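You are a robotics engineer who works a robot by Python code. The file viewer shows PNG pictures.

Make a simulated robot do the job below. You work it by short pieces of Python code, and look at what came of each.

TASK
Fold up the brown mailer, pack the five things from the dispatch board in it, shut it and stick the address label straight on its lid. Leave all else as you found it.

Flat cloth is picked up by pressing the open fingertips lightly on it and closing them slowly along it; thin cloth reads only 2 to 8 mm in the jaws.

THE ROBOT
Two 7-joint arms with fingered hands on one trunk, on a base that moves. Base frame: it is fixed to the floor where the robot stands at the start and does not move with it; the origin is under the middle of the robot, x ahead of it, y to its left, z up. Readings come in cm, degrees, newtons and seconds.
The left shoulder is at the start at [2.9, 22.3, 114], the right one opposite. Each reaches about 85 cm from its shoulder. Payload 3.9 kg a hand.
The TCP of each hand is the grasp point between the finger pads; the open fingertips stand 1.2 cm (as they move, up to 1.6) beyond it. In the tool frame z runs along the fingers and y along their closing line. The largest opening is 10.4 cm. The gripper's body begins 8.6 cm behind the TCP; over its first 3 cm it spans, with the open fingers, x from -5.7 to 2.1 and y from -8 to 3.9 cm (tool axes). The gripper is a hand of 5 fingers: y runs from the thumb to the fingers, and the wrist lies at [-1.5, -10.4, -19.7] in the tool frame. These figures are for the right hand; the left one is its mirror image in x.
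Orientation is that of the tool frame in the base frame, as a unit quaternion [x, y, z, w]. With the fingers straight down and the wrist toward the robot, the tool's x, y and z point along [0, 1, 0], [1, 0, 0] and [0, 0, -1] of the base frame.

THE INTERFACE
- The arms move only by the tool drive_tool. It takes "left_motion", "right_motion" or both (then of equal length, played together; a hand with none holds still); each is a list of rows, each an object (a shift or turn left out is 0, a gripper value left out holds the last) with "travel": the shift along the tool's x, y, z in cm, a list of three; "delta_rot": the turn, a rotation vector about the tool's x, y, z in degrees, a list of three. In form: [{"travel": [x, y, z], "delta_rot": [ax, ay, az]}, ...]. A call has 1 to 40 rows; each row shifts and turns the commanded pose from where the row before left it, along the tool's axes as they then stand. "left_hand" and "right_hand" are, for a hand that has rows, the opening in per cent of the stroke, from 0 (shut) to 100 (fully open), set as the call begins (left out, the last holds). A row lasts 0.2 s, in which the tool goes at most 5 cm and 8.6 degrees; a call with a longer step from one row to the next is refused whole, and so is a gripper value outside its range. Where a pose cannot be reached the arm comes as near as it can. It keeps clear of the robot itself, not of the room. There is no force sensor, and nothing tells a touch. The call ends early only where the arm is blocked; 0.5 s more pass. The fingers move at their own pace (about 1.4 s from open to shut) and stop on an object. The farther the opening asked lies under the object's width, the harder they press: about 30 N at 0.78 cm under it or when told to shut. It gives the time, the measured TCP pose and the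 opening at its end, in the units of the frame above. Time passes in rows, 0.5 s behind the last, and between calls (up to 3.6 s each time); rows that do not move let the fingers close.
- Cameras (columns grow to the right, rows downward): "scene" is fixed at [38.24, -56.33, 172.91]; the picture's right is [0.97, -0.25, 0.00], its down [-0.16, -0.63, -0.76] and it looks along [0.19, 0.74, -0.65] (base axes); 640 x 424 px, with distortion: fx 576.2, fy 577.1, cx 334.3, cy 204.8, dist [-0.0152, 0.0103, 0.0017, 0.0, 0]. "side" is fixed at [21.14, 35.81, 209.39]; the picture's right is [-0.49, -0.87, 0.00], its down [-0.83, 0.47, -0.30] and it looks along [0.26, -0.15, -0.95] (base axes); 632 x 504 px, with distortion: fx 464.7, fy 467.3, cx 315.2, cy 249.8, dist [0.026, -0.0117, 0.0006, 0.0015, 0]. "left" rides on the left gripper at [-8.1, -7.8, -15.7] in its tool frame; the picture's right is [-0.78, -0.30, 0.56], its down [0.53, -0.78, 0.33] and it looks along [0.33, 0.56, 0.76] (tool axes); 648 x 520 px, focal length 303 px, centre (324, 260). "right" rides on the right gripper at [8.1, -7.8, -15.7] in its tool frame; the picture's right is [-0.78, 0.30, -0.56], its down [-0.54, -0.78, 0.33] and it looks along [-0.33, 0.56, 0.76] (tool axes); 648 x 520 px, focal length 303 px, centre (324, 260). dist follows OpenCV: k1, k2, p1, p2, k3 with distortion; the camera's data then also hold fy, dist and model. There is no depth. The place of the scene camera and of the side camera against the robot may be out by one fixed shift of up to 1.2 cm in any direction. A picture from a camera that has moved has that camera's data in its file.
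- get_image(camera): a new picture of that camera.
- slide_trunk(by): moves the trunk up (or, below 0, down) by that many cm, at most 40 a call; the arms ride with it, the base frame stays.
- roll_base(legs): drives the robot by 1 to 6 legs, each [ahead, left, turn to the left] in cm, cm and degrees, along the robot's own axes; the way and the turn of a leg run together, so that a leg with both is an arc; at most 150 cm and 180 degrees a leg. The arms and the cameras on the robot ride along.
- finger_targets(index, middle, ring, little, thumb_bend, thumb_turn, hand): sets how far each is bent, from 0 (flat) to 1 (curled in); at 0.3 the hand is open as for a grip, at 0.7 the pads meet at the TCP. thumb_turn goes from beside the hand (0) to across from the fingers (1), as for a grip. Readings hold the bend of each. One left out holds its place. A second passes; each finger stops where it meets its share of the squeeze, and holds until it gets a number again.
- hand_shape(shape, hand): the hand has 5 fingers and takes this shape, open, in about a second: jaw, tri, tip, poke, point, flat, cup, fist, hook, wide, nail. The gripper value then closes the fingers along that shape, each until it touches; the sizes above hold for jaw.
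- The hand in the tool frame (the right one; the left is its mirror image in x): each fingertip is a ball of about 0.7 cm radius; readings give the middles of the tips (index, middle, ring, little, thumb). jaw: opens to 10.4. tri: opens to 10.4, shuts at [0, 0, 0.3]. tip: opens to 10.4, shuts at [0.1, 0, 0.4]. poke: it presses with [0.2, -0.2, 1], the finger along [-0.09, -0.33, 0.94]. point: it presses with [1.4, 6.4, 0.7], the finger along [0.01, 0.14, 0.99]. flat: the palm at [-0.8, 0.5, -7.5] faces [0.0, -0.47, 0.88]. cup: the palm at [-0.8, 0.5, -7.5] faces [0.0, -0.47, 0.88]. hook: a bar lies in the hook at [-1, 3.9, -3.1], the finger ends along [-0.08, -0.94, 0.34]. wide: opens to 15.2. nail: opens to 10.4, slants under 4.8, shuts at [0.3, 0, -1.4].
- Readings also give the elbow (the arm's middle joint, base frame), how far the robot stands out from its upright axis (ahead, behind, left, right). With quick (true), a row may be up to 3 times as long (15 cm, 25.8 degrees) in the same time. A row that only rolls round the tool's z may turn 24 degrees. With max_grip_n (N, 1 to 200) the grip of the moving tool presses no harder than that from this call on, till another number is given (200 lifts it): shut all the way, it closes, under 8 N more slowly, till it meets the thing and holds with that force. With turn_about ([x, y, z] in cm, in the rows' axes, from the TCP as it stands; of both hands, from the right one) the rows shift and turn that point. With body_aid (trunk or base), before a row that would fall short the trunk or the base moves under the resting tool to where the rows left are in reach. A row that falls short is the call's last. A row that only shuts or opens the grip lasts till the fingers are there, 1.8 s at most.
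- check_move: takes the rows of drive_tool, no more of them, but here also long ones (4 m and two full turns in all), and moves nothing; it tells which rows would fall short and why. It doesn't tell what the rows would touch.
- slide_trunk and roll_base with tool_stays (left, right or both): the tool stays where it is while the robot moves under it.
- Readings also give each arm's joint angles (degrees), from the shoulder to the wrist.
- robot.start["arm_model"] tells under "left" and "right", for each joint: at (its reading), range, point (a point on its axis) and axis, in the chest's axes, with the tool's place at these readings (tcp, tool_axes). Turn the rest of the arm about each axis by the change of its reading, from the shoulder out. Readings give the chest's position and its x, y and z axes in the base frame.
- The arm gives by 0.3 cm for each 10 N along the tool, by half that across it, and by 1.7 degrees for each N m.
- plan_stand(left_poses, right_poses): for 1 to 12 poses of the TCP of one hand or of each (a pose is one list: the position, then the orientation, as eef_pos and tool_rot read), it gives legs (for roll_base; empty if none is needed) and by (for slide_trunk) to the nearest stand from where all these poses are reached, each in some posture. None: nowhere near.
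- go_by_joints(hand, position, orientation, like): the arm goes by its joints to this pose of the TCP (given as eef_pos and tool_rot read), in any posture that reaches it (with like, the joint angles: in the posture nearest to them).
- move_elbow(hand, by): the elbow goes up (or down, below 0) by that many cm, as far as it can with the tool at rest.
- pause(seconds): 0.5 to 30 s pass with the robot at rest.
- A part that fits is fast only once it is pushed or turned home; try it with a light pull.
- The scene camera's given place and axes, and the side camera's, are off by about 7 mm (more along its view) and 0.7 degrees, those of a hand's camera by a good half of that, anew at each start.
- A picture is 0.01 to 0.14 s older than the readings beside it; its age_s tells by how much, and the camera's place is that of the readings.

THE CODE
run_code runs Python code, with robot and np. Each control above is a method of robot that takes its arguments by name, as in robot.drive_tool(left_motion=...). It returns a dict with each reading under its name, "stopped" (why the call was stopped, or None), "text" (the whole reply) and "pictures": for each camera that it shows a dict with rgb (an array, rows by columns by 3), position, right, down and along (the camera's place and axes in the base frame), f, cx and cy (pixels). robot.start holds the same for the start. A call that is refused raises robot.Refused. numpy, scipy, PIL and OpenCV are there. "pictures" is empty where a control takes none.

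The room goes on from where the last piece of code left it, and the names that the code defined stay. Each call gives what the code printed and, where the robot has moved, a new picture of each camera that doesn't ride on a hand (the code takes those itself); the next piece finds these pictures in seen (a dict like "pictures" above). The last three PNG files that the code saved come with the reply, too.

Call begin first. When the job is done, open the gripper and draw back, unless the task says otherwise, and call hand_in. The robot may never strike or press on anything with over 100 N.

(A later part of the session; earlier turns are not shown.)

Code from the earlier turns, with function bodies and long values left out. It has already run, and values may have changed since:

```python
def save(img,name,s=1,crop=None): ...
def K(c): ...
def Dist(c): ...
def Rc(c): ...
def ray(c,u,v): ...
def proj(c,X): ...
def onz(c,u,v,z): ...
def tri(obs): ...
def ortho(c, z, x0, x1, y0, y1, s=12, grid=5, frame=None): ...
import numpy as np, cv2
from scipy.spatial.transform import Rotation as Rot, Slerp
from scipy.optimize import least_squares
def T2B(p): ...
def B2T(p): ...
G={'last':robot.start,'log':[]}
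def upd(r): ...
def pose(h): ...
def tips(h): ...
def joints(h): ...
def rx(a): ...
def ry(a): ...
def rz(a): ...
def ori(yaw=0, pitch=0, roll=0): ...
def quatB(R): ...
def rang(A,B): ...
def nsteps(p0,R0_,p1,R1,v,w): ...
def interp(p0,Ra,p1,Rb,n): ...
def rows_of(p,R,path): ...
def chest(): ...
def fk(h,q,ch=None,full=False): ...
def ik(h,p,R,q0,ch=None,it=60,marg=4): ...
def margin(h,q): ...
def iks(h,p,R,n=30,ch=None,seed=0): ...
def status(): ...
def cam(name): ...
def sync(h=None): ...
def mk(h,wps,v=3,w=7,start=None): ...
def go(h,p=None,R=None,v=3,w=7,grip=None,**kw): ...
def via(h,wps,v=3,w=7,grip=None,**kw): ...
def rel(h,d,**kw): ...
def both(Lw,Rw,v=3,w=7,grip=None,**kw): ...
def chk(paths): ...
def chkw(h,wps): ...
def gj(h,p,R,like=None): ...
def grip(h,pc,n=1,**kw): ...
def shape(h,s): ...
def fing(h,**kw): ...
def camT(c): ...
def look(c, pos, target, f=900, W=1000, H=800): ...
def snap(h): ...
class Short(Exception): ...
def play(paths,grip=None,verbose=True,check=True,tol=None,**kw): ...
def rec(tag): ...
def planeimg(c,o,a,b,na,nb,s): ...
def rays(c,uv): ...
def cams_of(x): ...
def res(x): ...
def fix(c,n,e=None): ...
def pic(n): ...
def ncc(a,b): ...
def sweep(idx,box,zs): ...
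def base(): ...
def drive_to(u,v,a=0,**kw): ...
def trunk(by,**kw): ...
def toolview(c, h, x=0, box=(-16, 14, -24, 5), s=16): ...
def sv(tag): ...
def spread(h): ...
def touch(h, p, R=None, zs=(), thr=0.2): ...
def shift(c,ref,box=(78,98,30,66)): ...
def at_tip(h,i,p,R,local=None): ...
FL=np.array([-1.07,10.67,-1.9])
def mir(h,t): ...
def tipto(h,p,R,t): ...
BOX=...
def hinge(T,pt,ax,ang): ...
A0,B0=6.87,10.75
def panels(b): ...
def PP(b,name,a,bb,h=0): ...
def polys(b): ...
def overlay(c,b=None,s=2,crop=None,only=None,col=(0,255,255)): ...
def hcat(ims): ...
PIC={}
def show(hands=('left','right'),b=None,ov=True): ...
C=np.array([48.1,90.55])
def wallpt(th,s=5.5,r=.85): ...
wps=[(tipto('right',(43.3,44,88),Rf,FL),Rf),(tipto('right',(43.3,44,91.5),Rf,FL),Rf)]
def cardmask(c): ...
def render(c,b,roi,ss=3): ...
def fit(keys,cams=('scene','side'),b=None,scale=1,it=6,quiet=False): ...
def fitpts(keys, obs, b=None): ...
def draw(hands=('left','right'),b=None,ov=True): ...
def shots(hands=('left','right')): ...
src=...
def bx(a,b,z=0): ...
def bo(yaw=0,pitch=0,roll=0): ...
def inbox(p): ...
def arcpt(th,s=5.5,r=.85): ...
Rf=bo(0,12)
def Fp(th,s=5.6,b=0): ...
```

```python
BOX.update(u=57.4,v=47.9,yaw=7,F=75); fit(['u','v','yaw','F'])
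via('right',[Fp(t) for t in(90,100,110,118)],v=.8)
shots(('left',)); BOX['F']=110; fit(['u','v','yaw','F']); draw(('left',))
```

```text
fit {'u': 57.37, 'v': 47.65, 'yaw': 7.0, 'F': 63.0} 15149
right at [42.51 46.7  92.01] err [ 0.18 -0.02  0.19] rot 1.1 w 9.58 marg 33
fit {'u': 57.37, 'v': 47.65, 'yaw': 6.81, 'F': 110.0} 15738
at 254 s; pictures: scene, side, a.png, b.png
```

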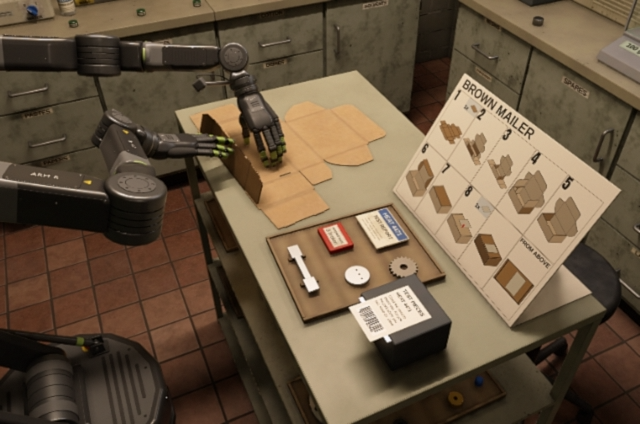

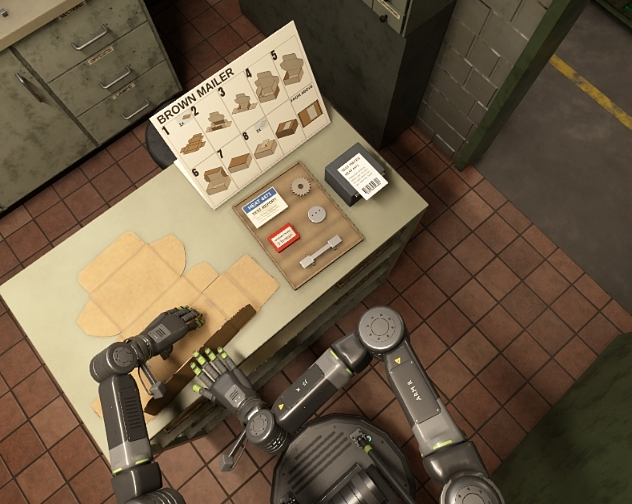

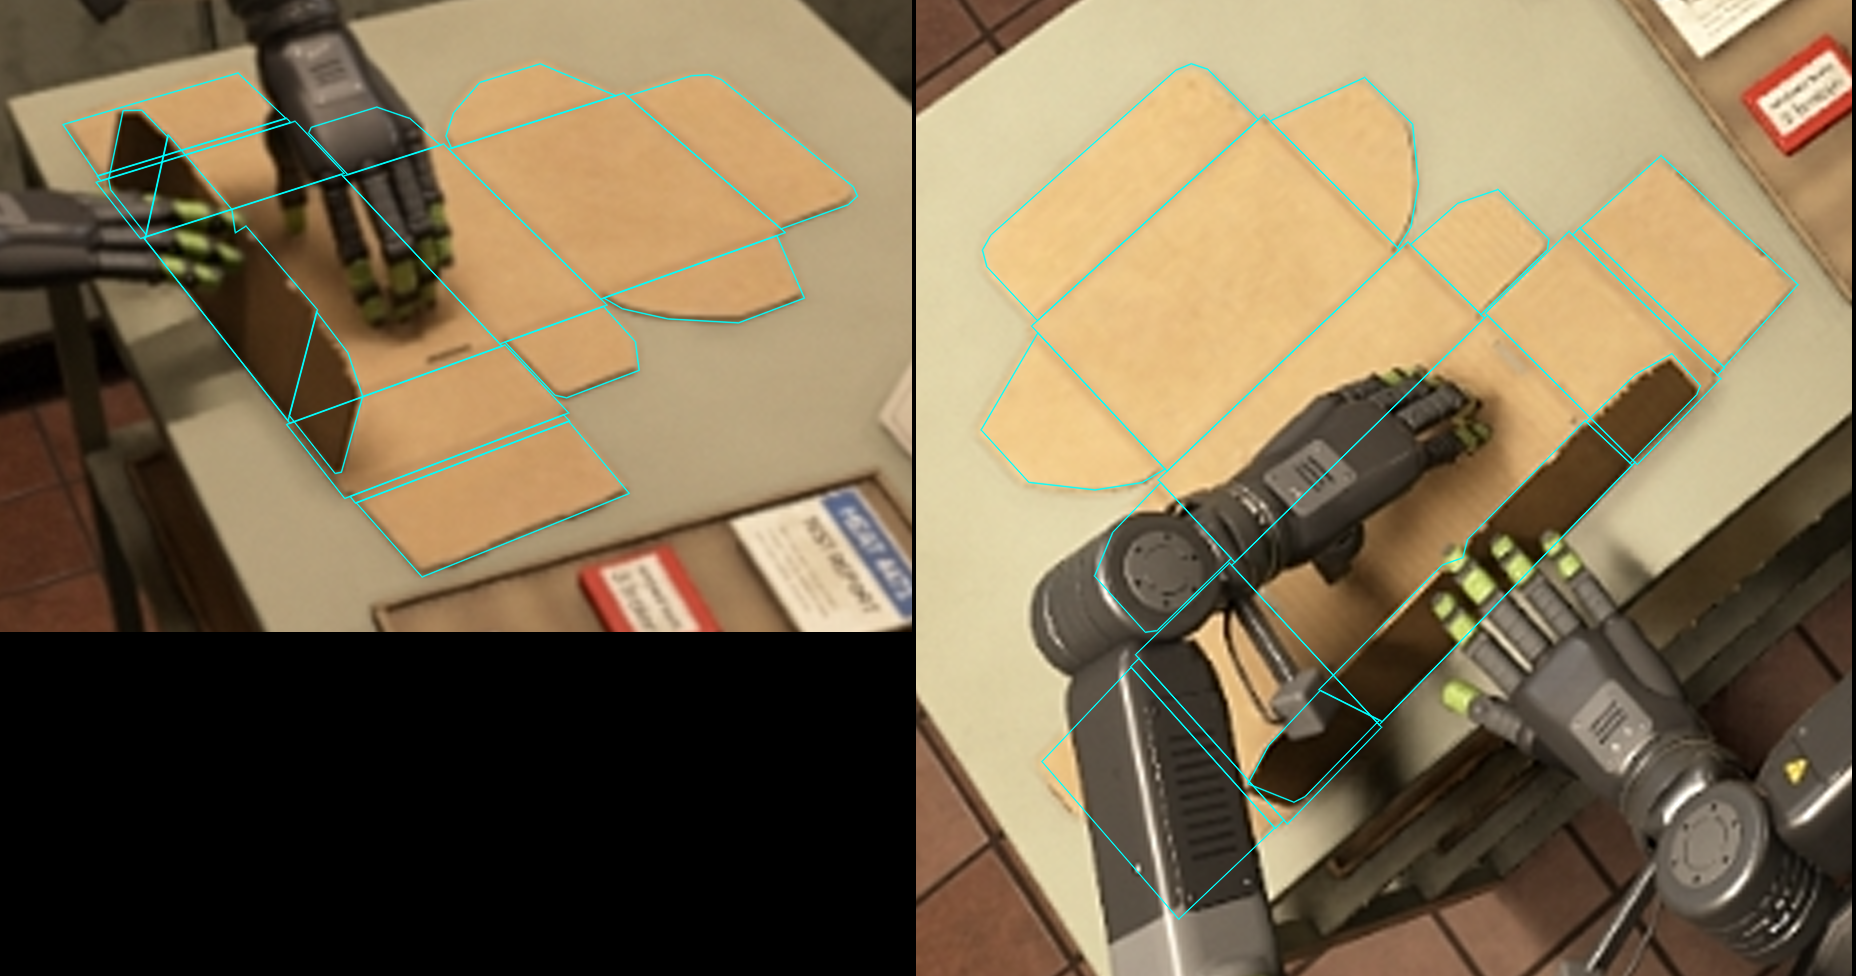

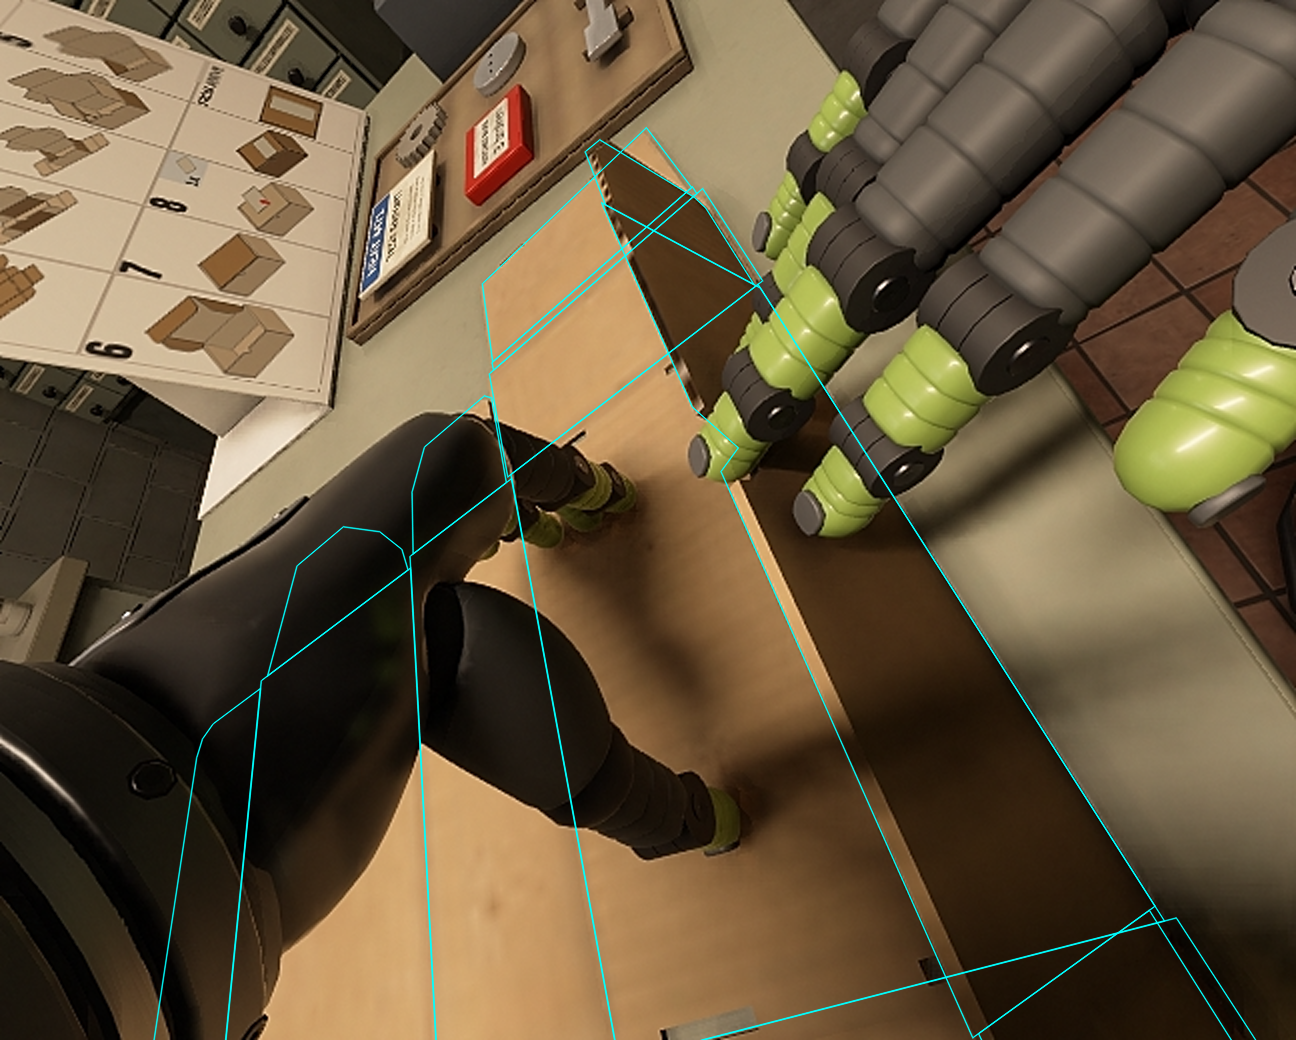

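```python
print(G['last']['left_fingertips'],G['last']['right_fingertips'],inbox(tips('right')),inbox(tips('left')))
via('right',[Fp(90,5.2),(tipto('right',bx(-14,0,4.5),Rf,FL),Rf)],v=1)
upd(robot.pause(seconds=2))
shots(('left',)); BOX['F']=81; draw(('left',))
```

```text
[[-0.55, 5.68, 0.26], [1.1, 5.86, 0.32], [2.82, 5.99, 0.16], [4.27, 5.68, -1.91], [0.02, -5.8, 0.1]] [[1.14, 9.6, -2.51], [-1.1, 11.04, -2.68], [-3.39, 9.59, -2.17], [-5.5, 7.68, -3.6], [3.98, 5.67, -4.63]] [[ -6.11   2.12   6.07]
 [ -4.7   -0.1    6.56]
 [ -5.95  -2.41   5.73]
 [ -8.09  -4.57   6.68]
 [-10.47   4.87   7.26]] [[ 1.21 -5.51  1.09]
 [ 2.86 -5.64  1.05]
 [ 4.58 -5.72  1.23]
 [ 6.   -5.32  3.31]
 [ 1.46  5.99  1.  ]]
right at [33.44 45.67 90.7 ] err [ 0.07  0.01 -0.27] rot 0.2 w 9.58 marg 18
at 261 s; pictures: scene, side, a.png, b.png
```

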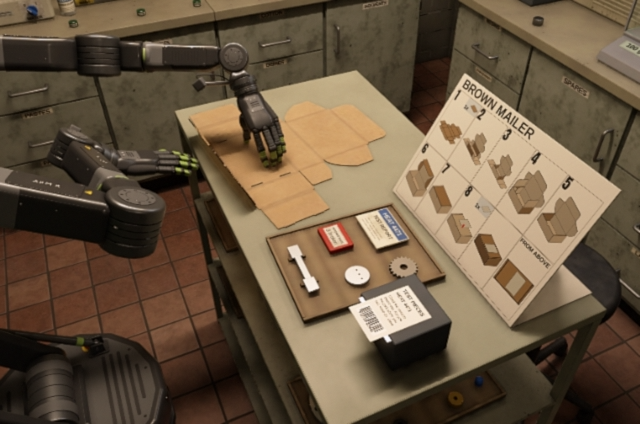

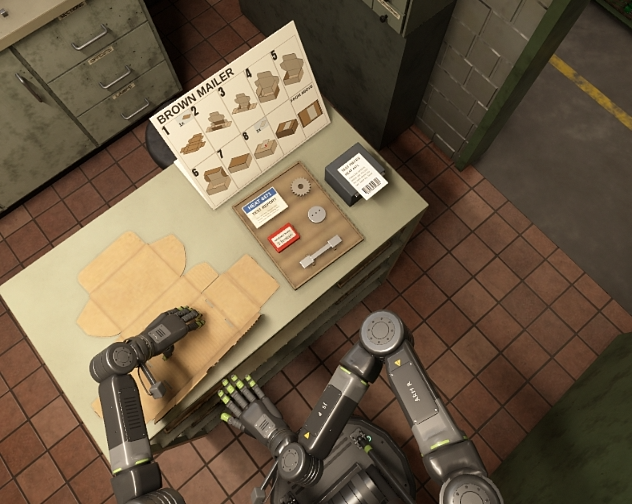

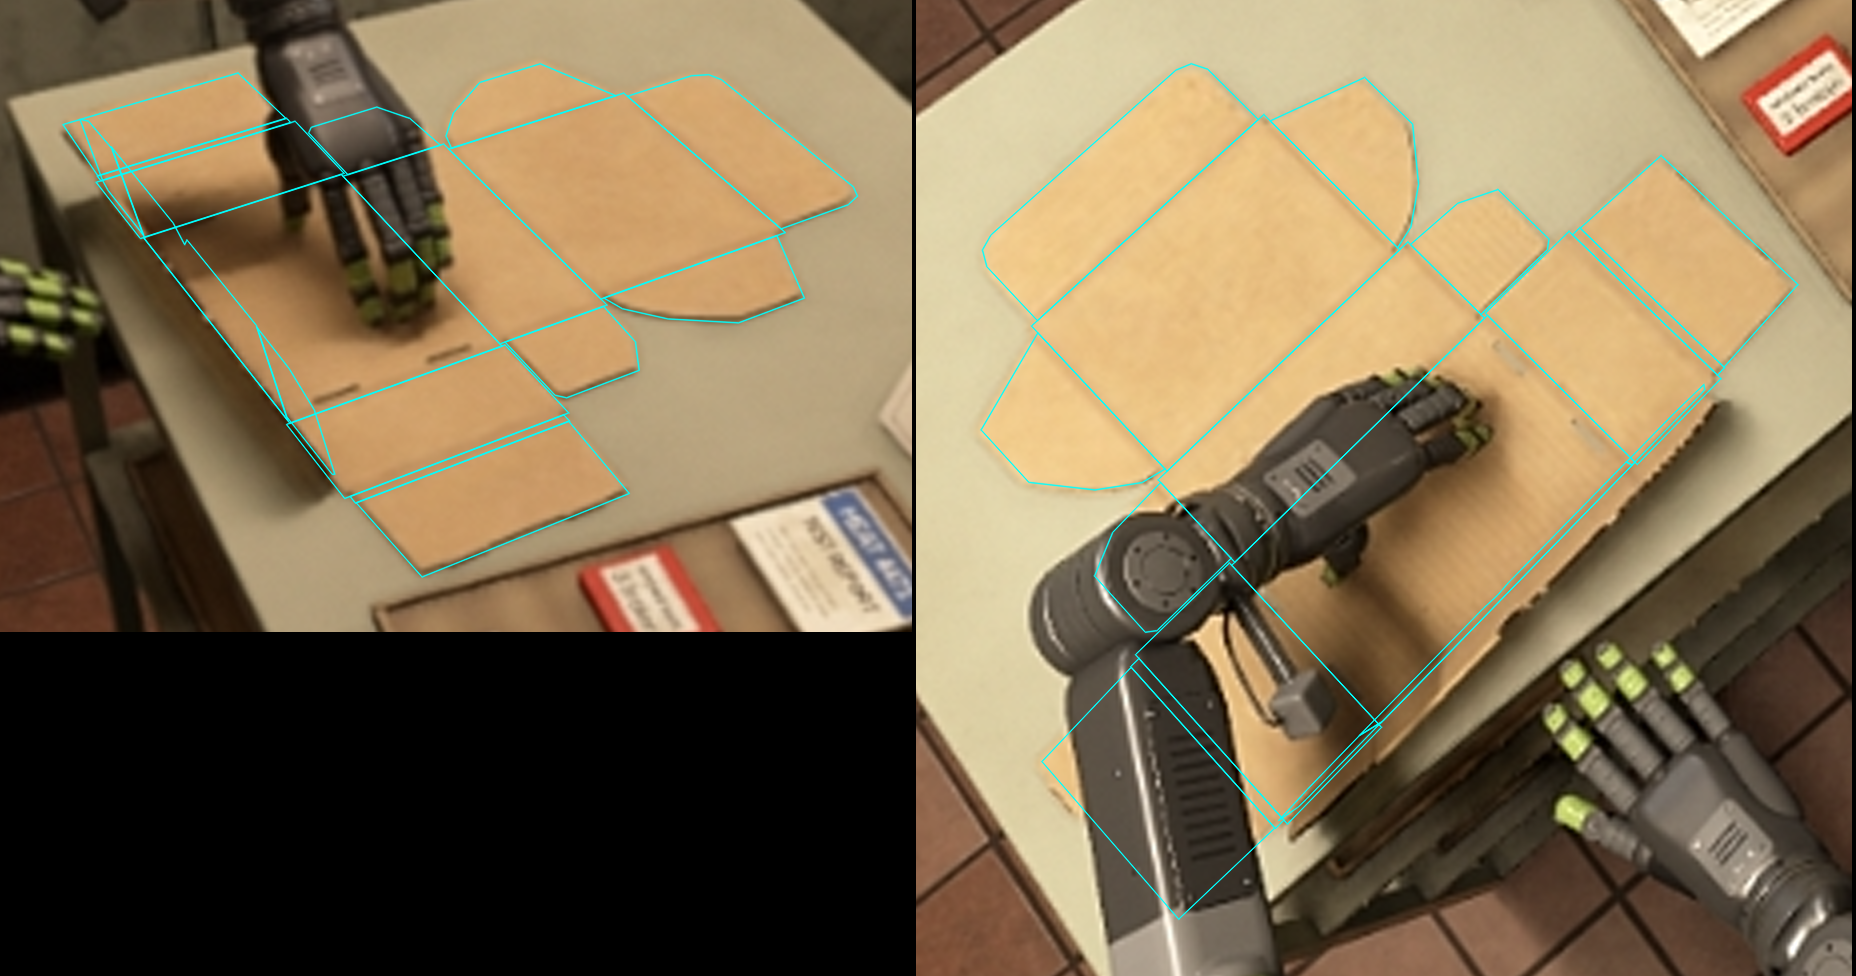

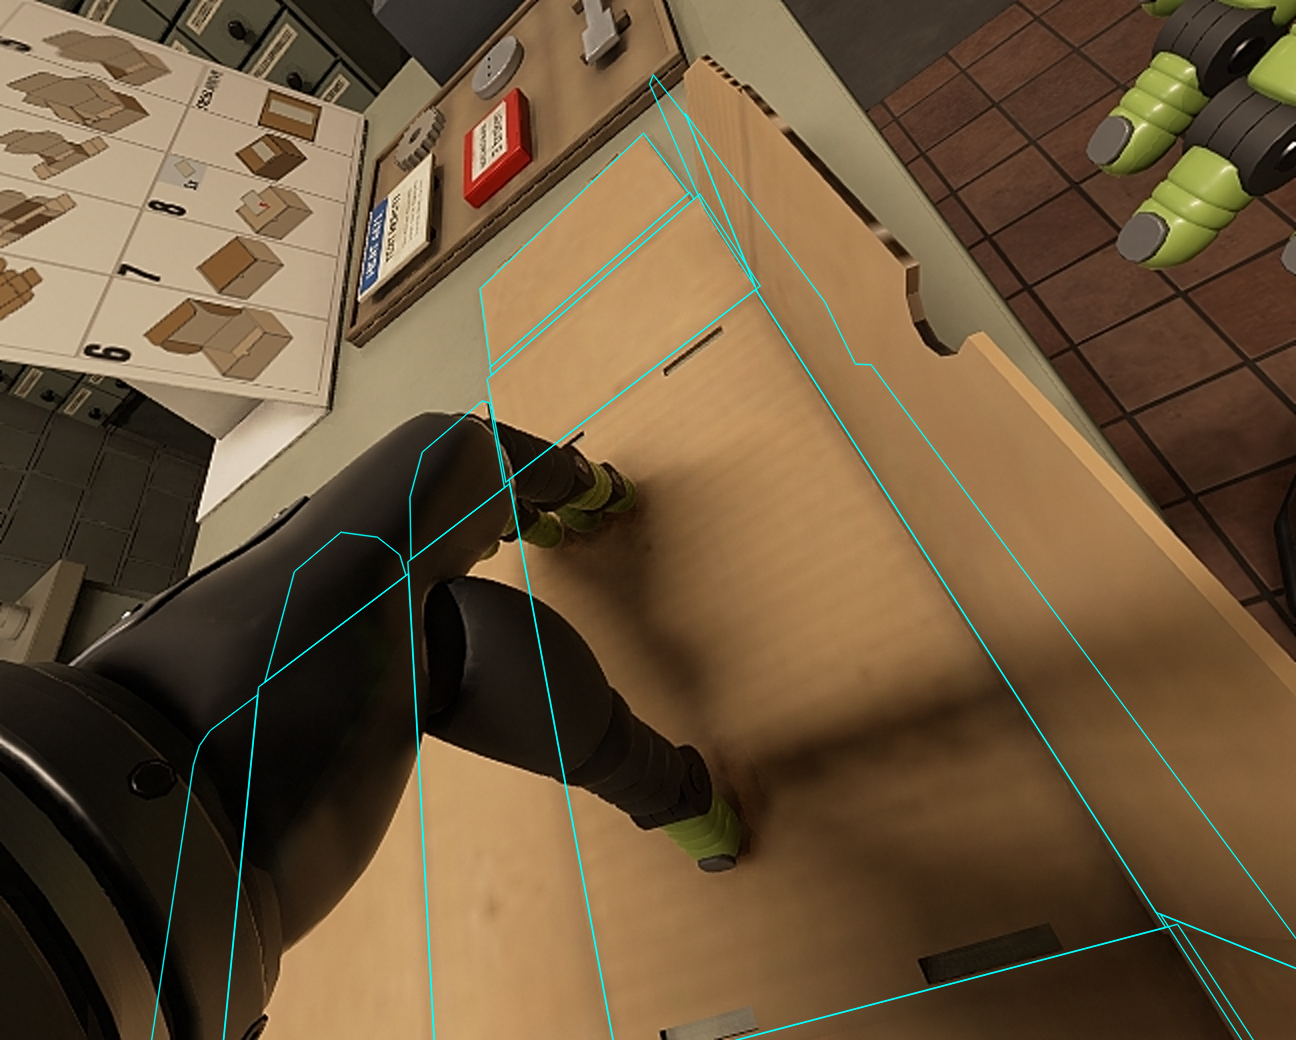

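```python
fitpts(['F'],[('left','F',-A0-7.3,-1,912/2,265/2),('left','F',-A0-7.3,1,975/2,335/2)])
Rf=bo(0,5)
via('right',[(tipto('right',bx(-12,-3.5,4.5),Rf,FL),Rf)],v=1.5)
via('right',[Fp(t,5.3,-3.5) for t in(70,85,100,115,125,135,145)],v=.8)
print(inbox(tips('right')))
shots(('left',)); BOX['F']=135; fit(['u','v','yaw']); draw(('left',))
```

```text
fit {'F': 66.29} 7.7
right at [35.4  42.61 91.98] err [ 0.05  0.04 -0.25] rot 0.4 w 9.58 marg 19
right at [44.04 43.62 91.62] err [-0.24 -0.01  0.16] rot 1.2 w 9.58 marg 36
[[-4.44 -1.28  4.6 ]
 [-3.19 -3.48  4.57]
 [-4.26 -5.68  4.53]
 [-6.47 -7.92  5.46]
 [-8.58  1.56  6.29]]
fit {'u': 57.37, 'v': 47.65, 'yaw': 7.0} 15521
at 266 s; pictures: scene, side, a.png, b.png
```

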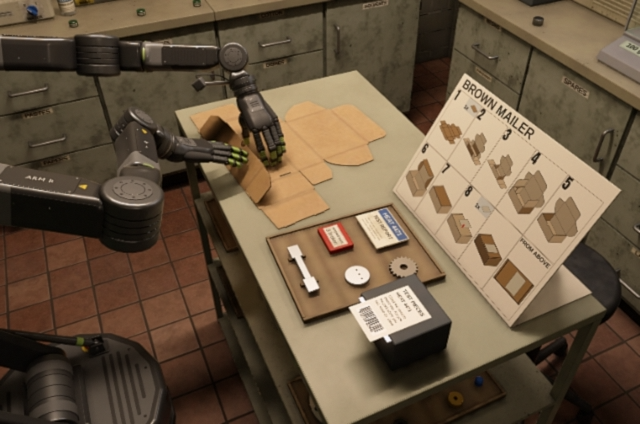

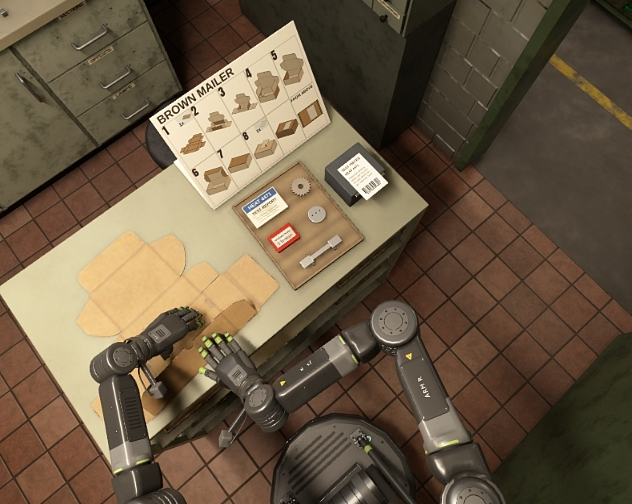

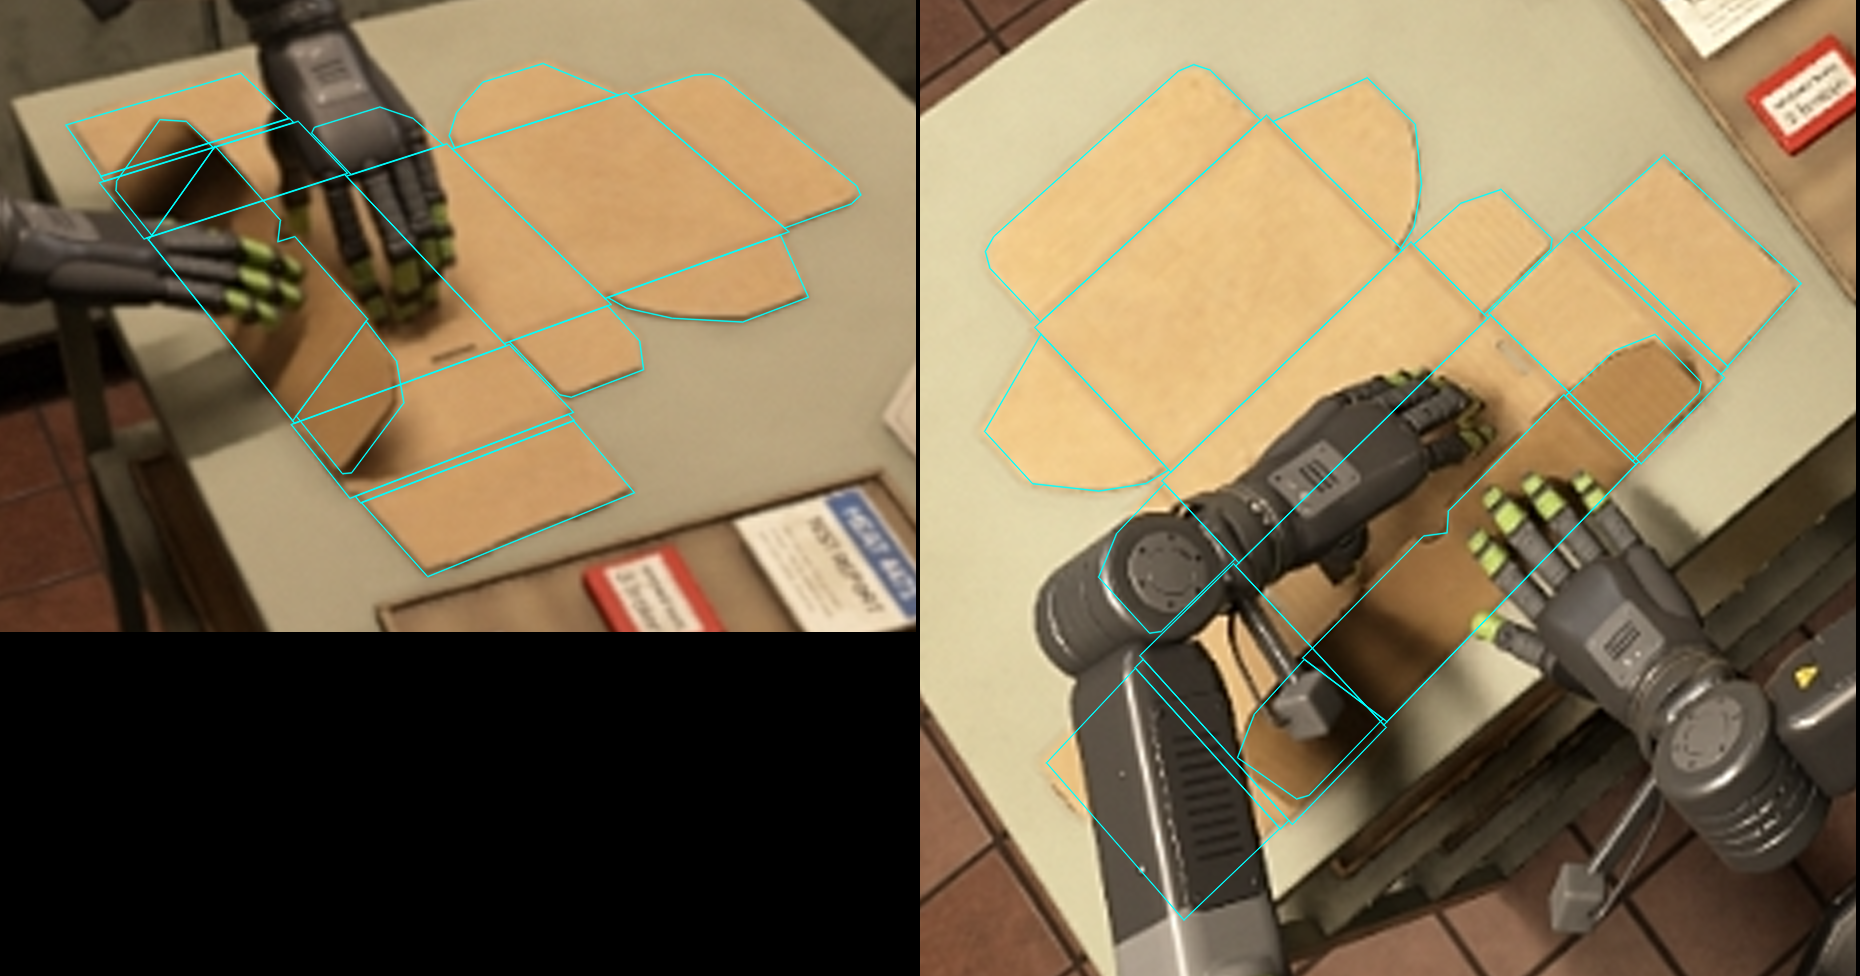

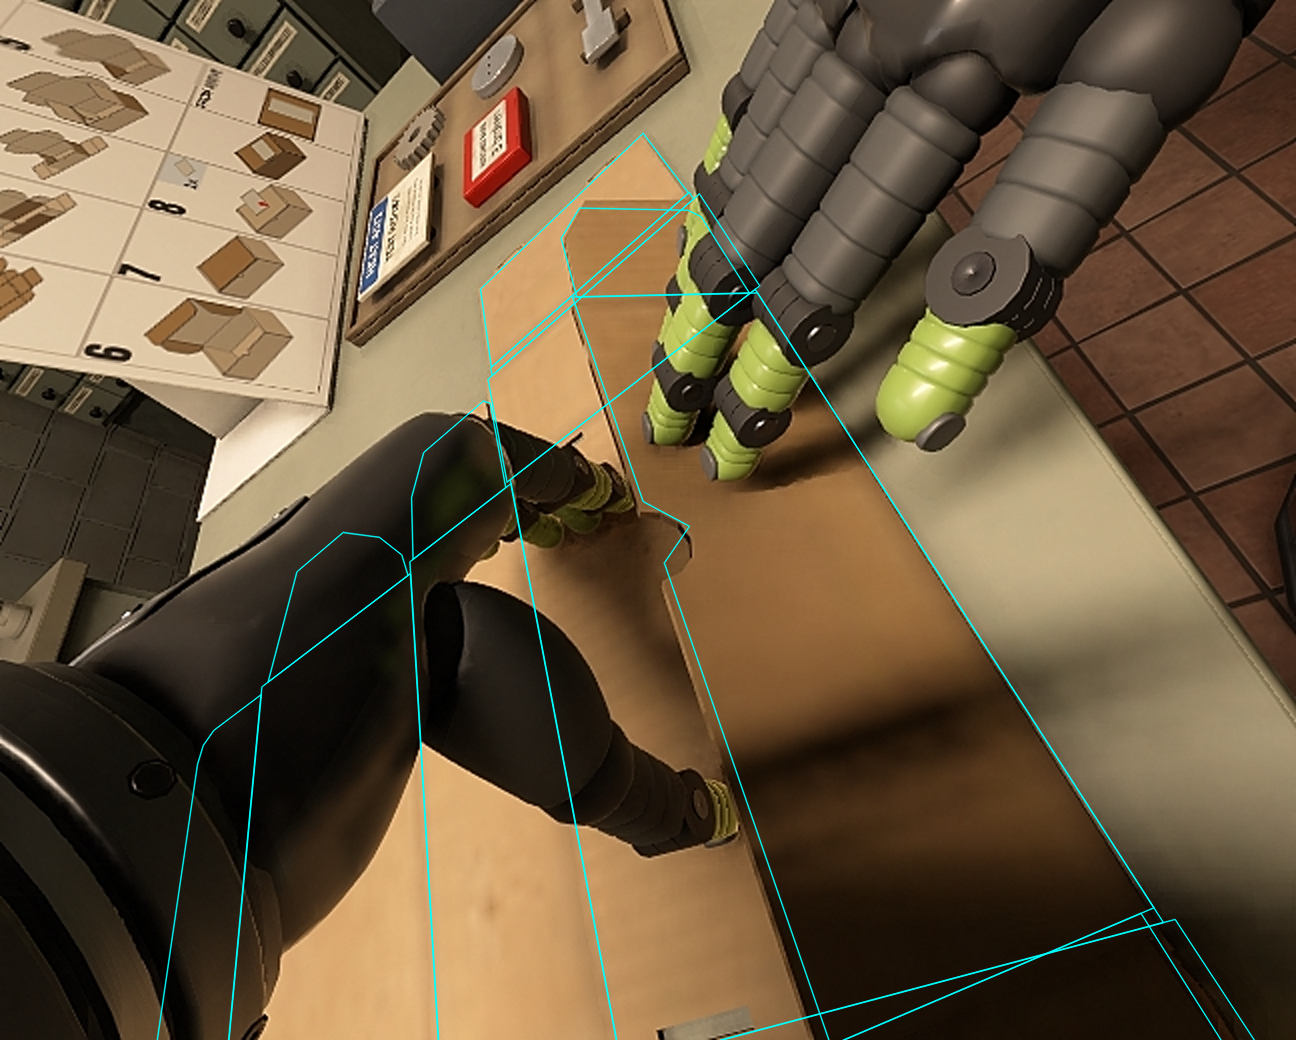

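```python
via('right',[Fp(120,5.3,-3.5),Fp(95,5.3,-3.5),(tipto('right',bx(-13,-3.5,5.5),Rf,FL),Rf)],v=1)
upd(robot.pause(seconds=2))
shots(('left',)); BOX['F']=85; draw(('left',))
```

```text
right at [34.37 42.34 93.05] err [-0.   -0.07 -0.18] rot 0.1 w 9.58 marg 16
at 273 s; pictures: scene, side, a.png, b.png
```

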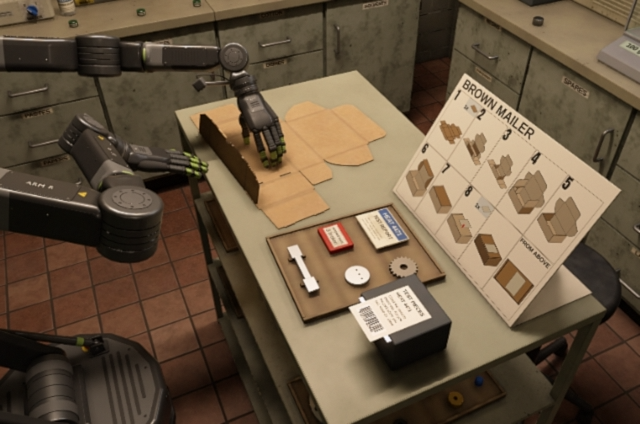

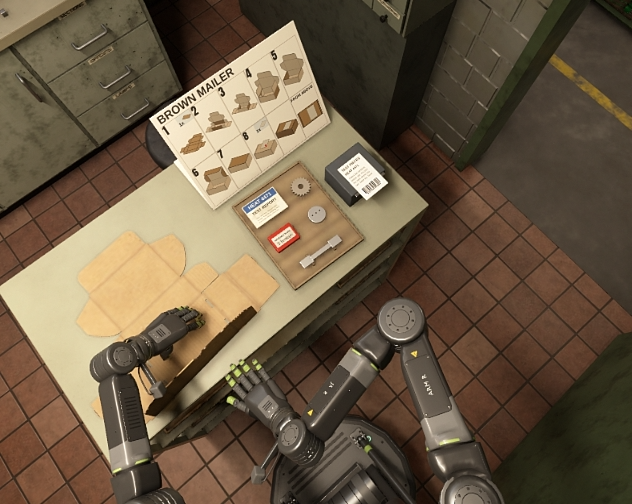

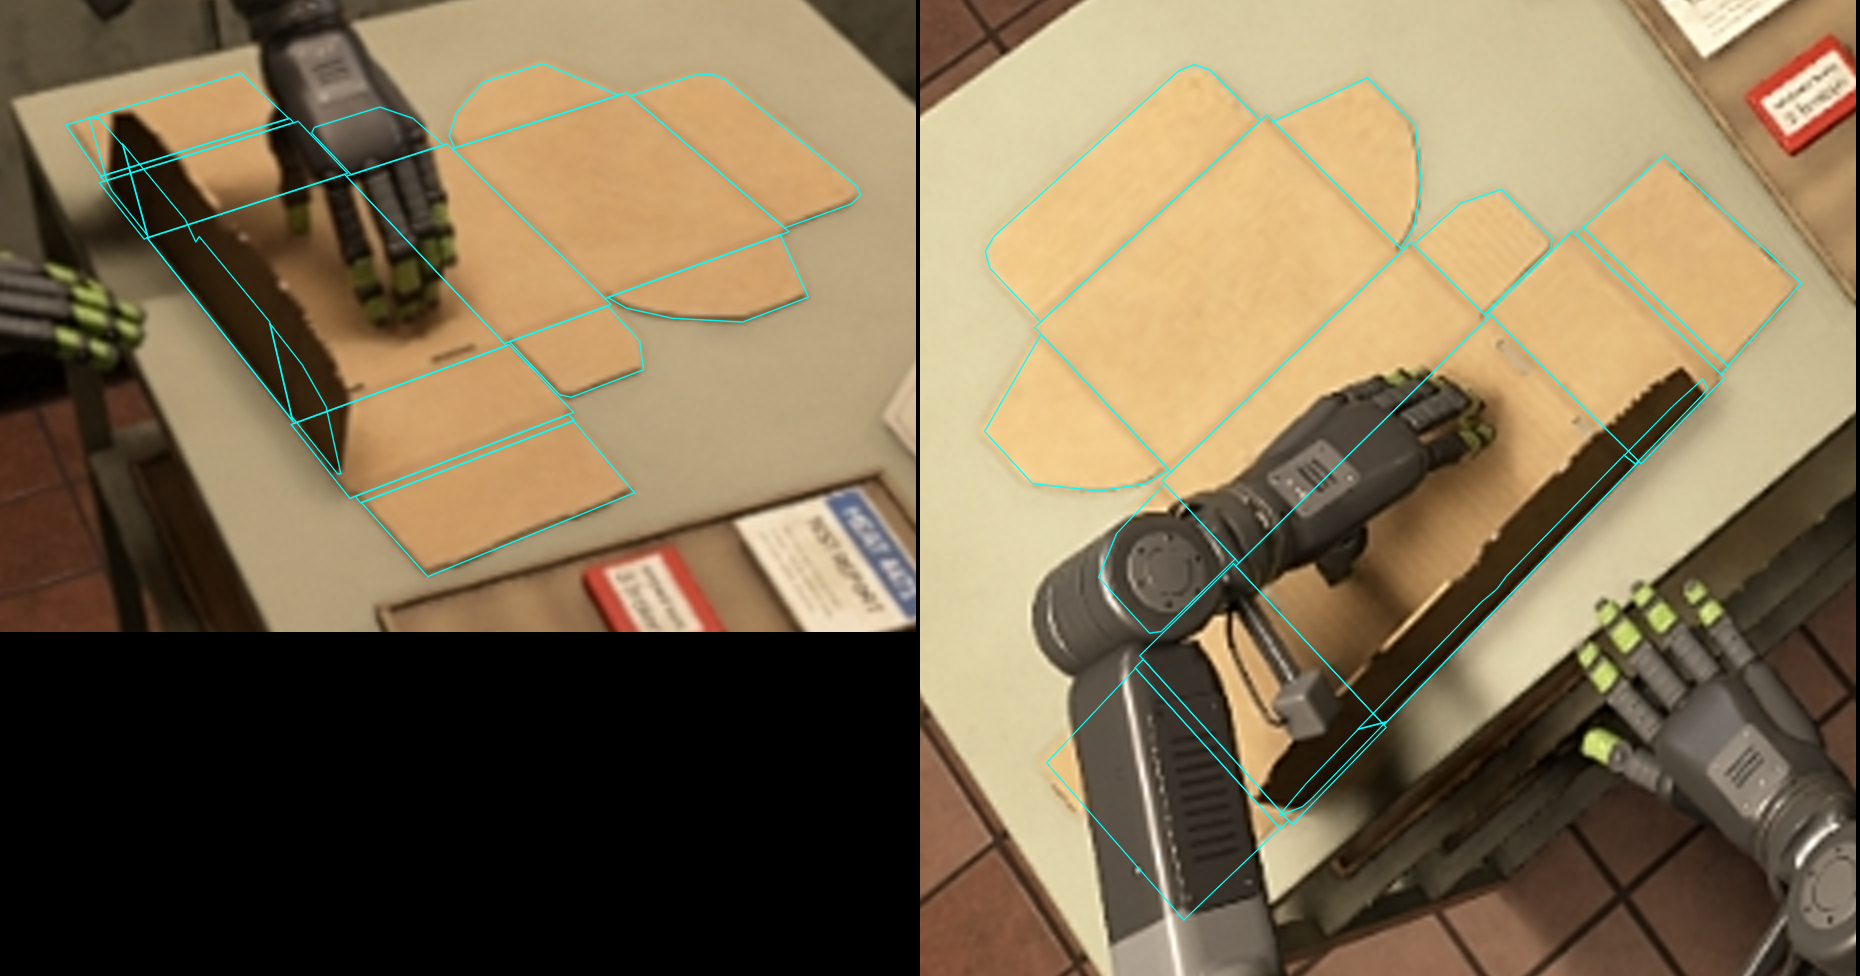

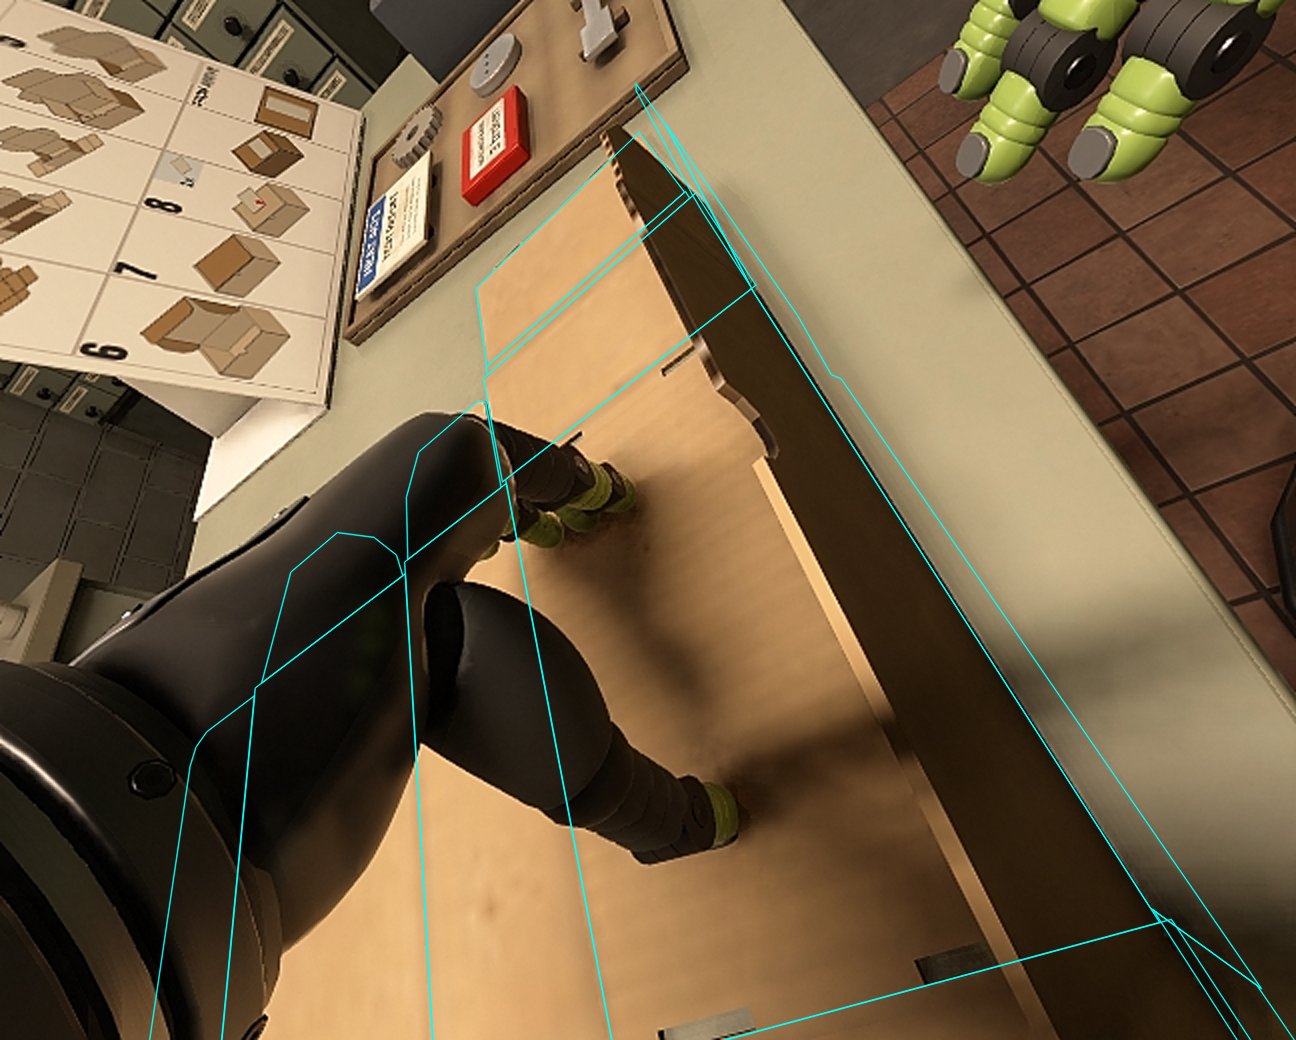

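```python
fitpts(['F'],[('left','F',-A0-7.3,-1,722/2,385/2),('left','F',-A0-7.3,1,762/2,460/2)])
def Fgrip(th,s=5.3,b=-4,dp=0):
    o,z=arcpt(th,s,0); return (bx(-A0-o,b,z),bo(0,90-th+dp))
rel('right',(-3,0,7)); shape('right','jaw'); 
go('right',*Fgrip(BOX['F'],11),grip=28); upd(robot.pause(seconds=.5))
go('right',*Fgrip(BOX['F'],5.3),v=1)
grip('right',0,8,max_grip_n=8); print(G['last']['right_fingertips'])
shots(); draw()
```

```text
fit {'F': 101.77} 8.1
right at [ 31.4   42.31 100.05] err [ 0.02 -0.11 -0.18] rot 0.2 w 9.58 marg 8
right at [ 53.48  43.06 101.26] err [ 0.22 -0.06 -0.06] rot 0.5 w 2.9 marg 35
right at [52.15 42.97 95.57] err [ 0.04 -0.   -0.17] rot 0.3 w 2.9 marg 38
right at [52.13 42.95 95.59] err [ 0.02 -0.02 -0.15] rot 0.4 w 0.01 marg 38
[[0.63, 0.42, 0.38], [-1.1, 0.56, 0.32], [-2.71, 0.47, 0.12], [-4.34, 0.28, -1.24], [0.05, -0.89, 0.27]]
at 285 s; pictures: scene, side, a.png, b.png, c.png
```

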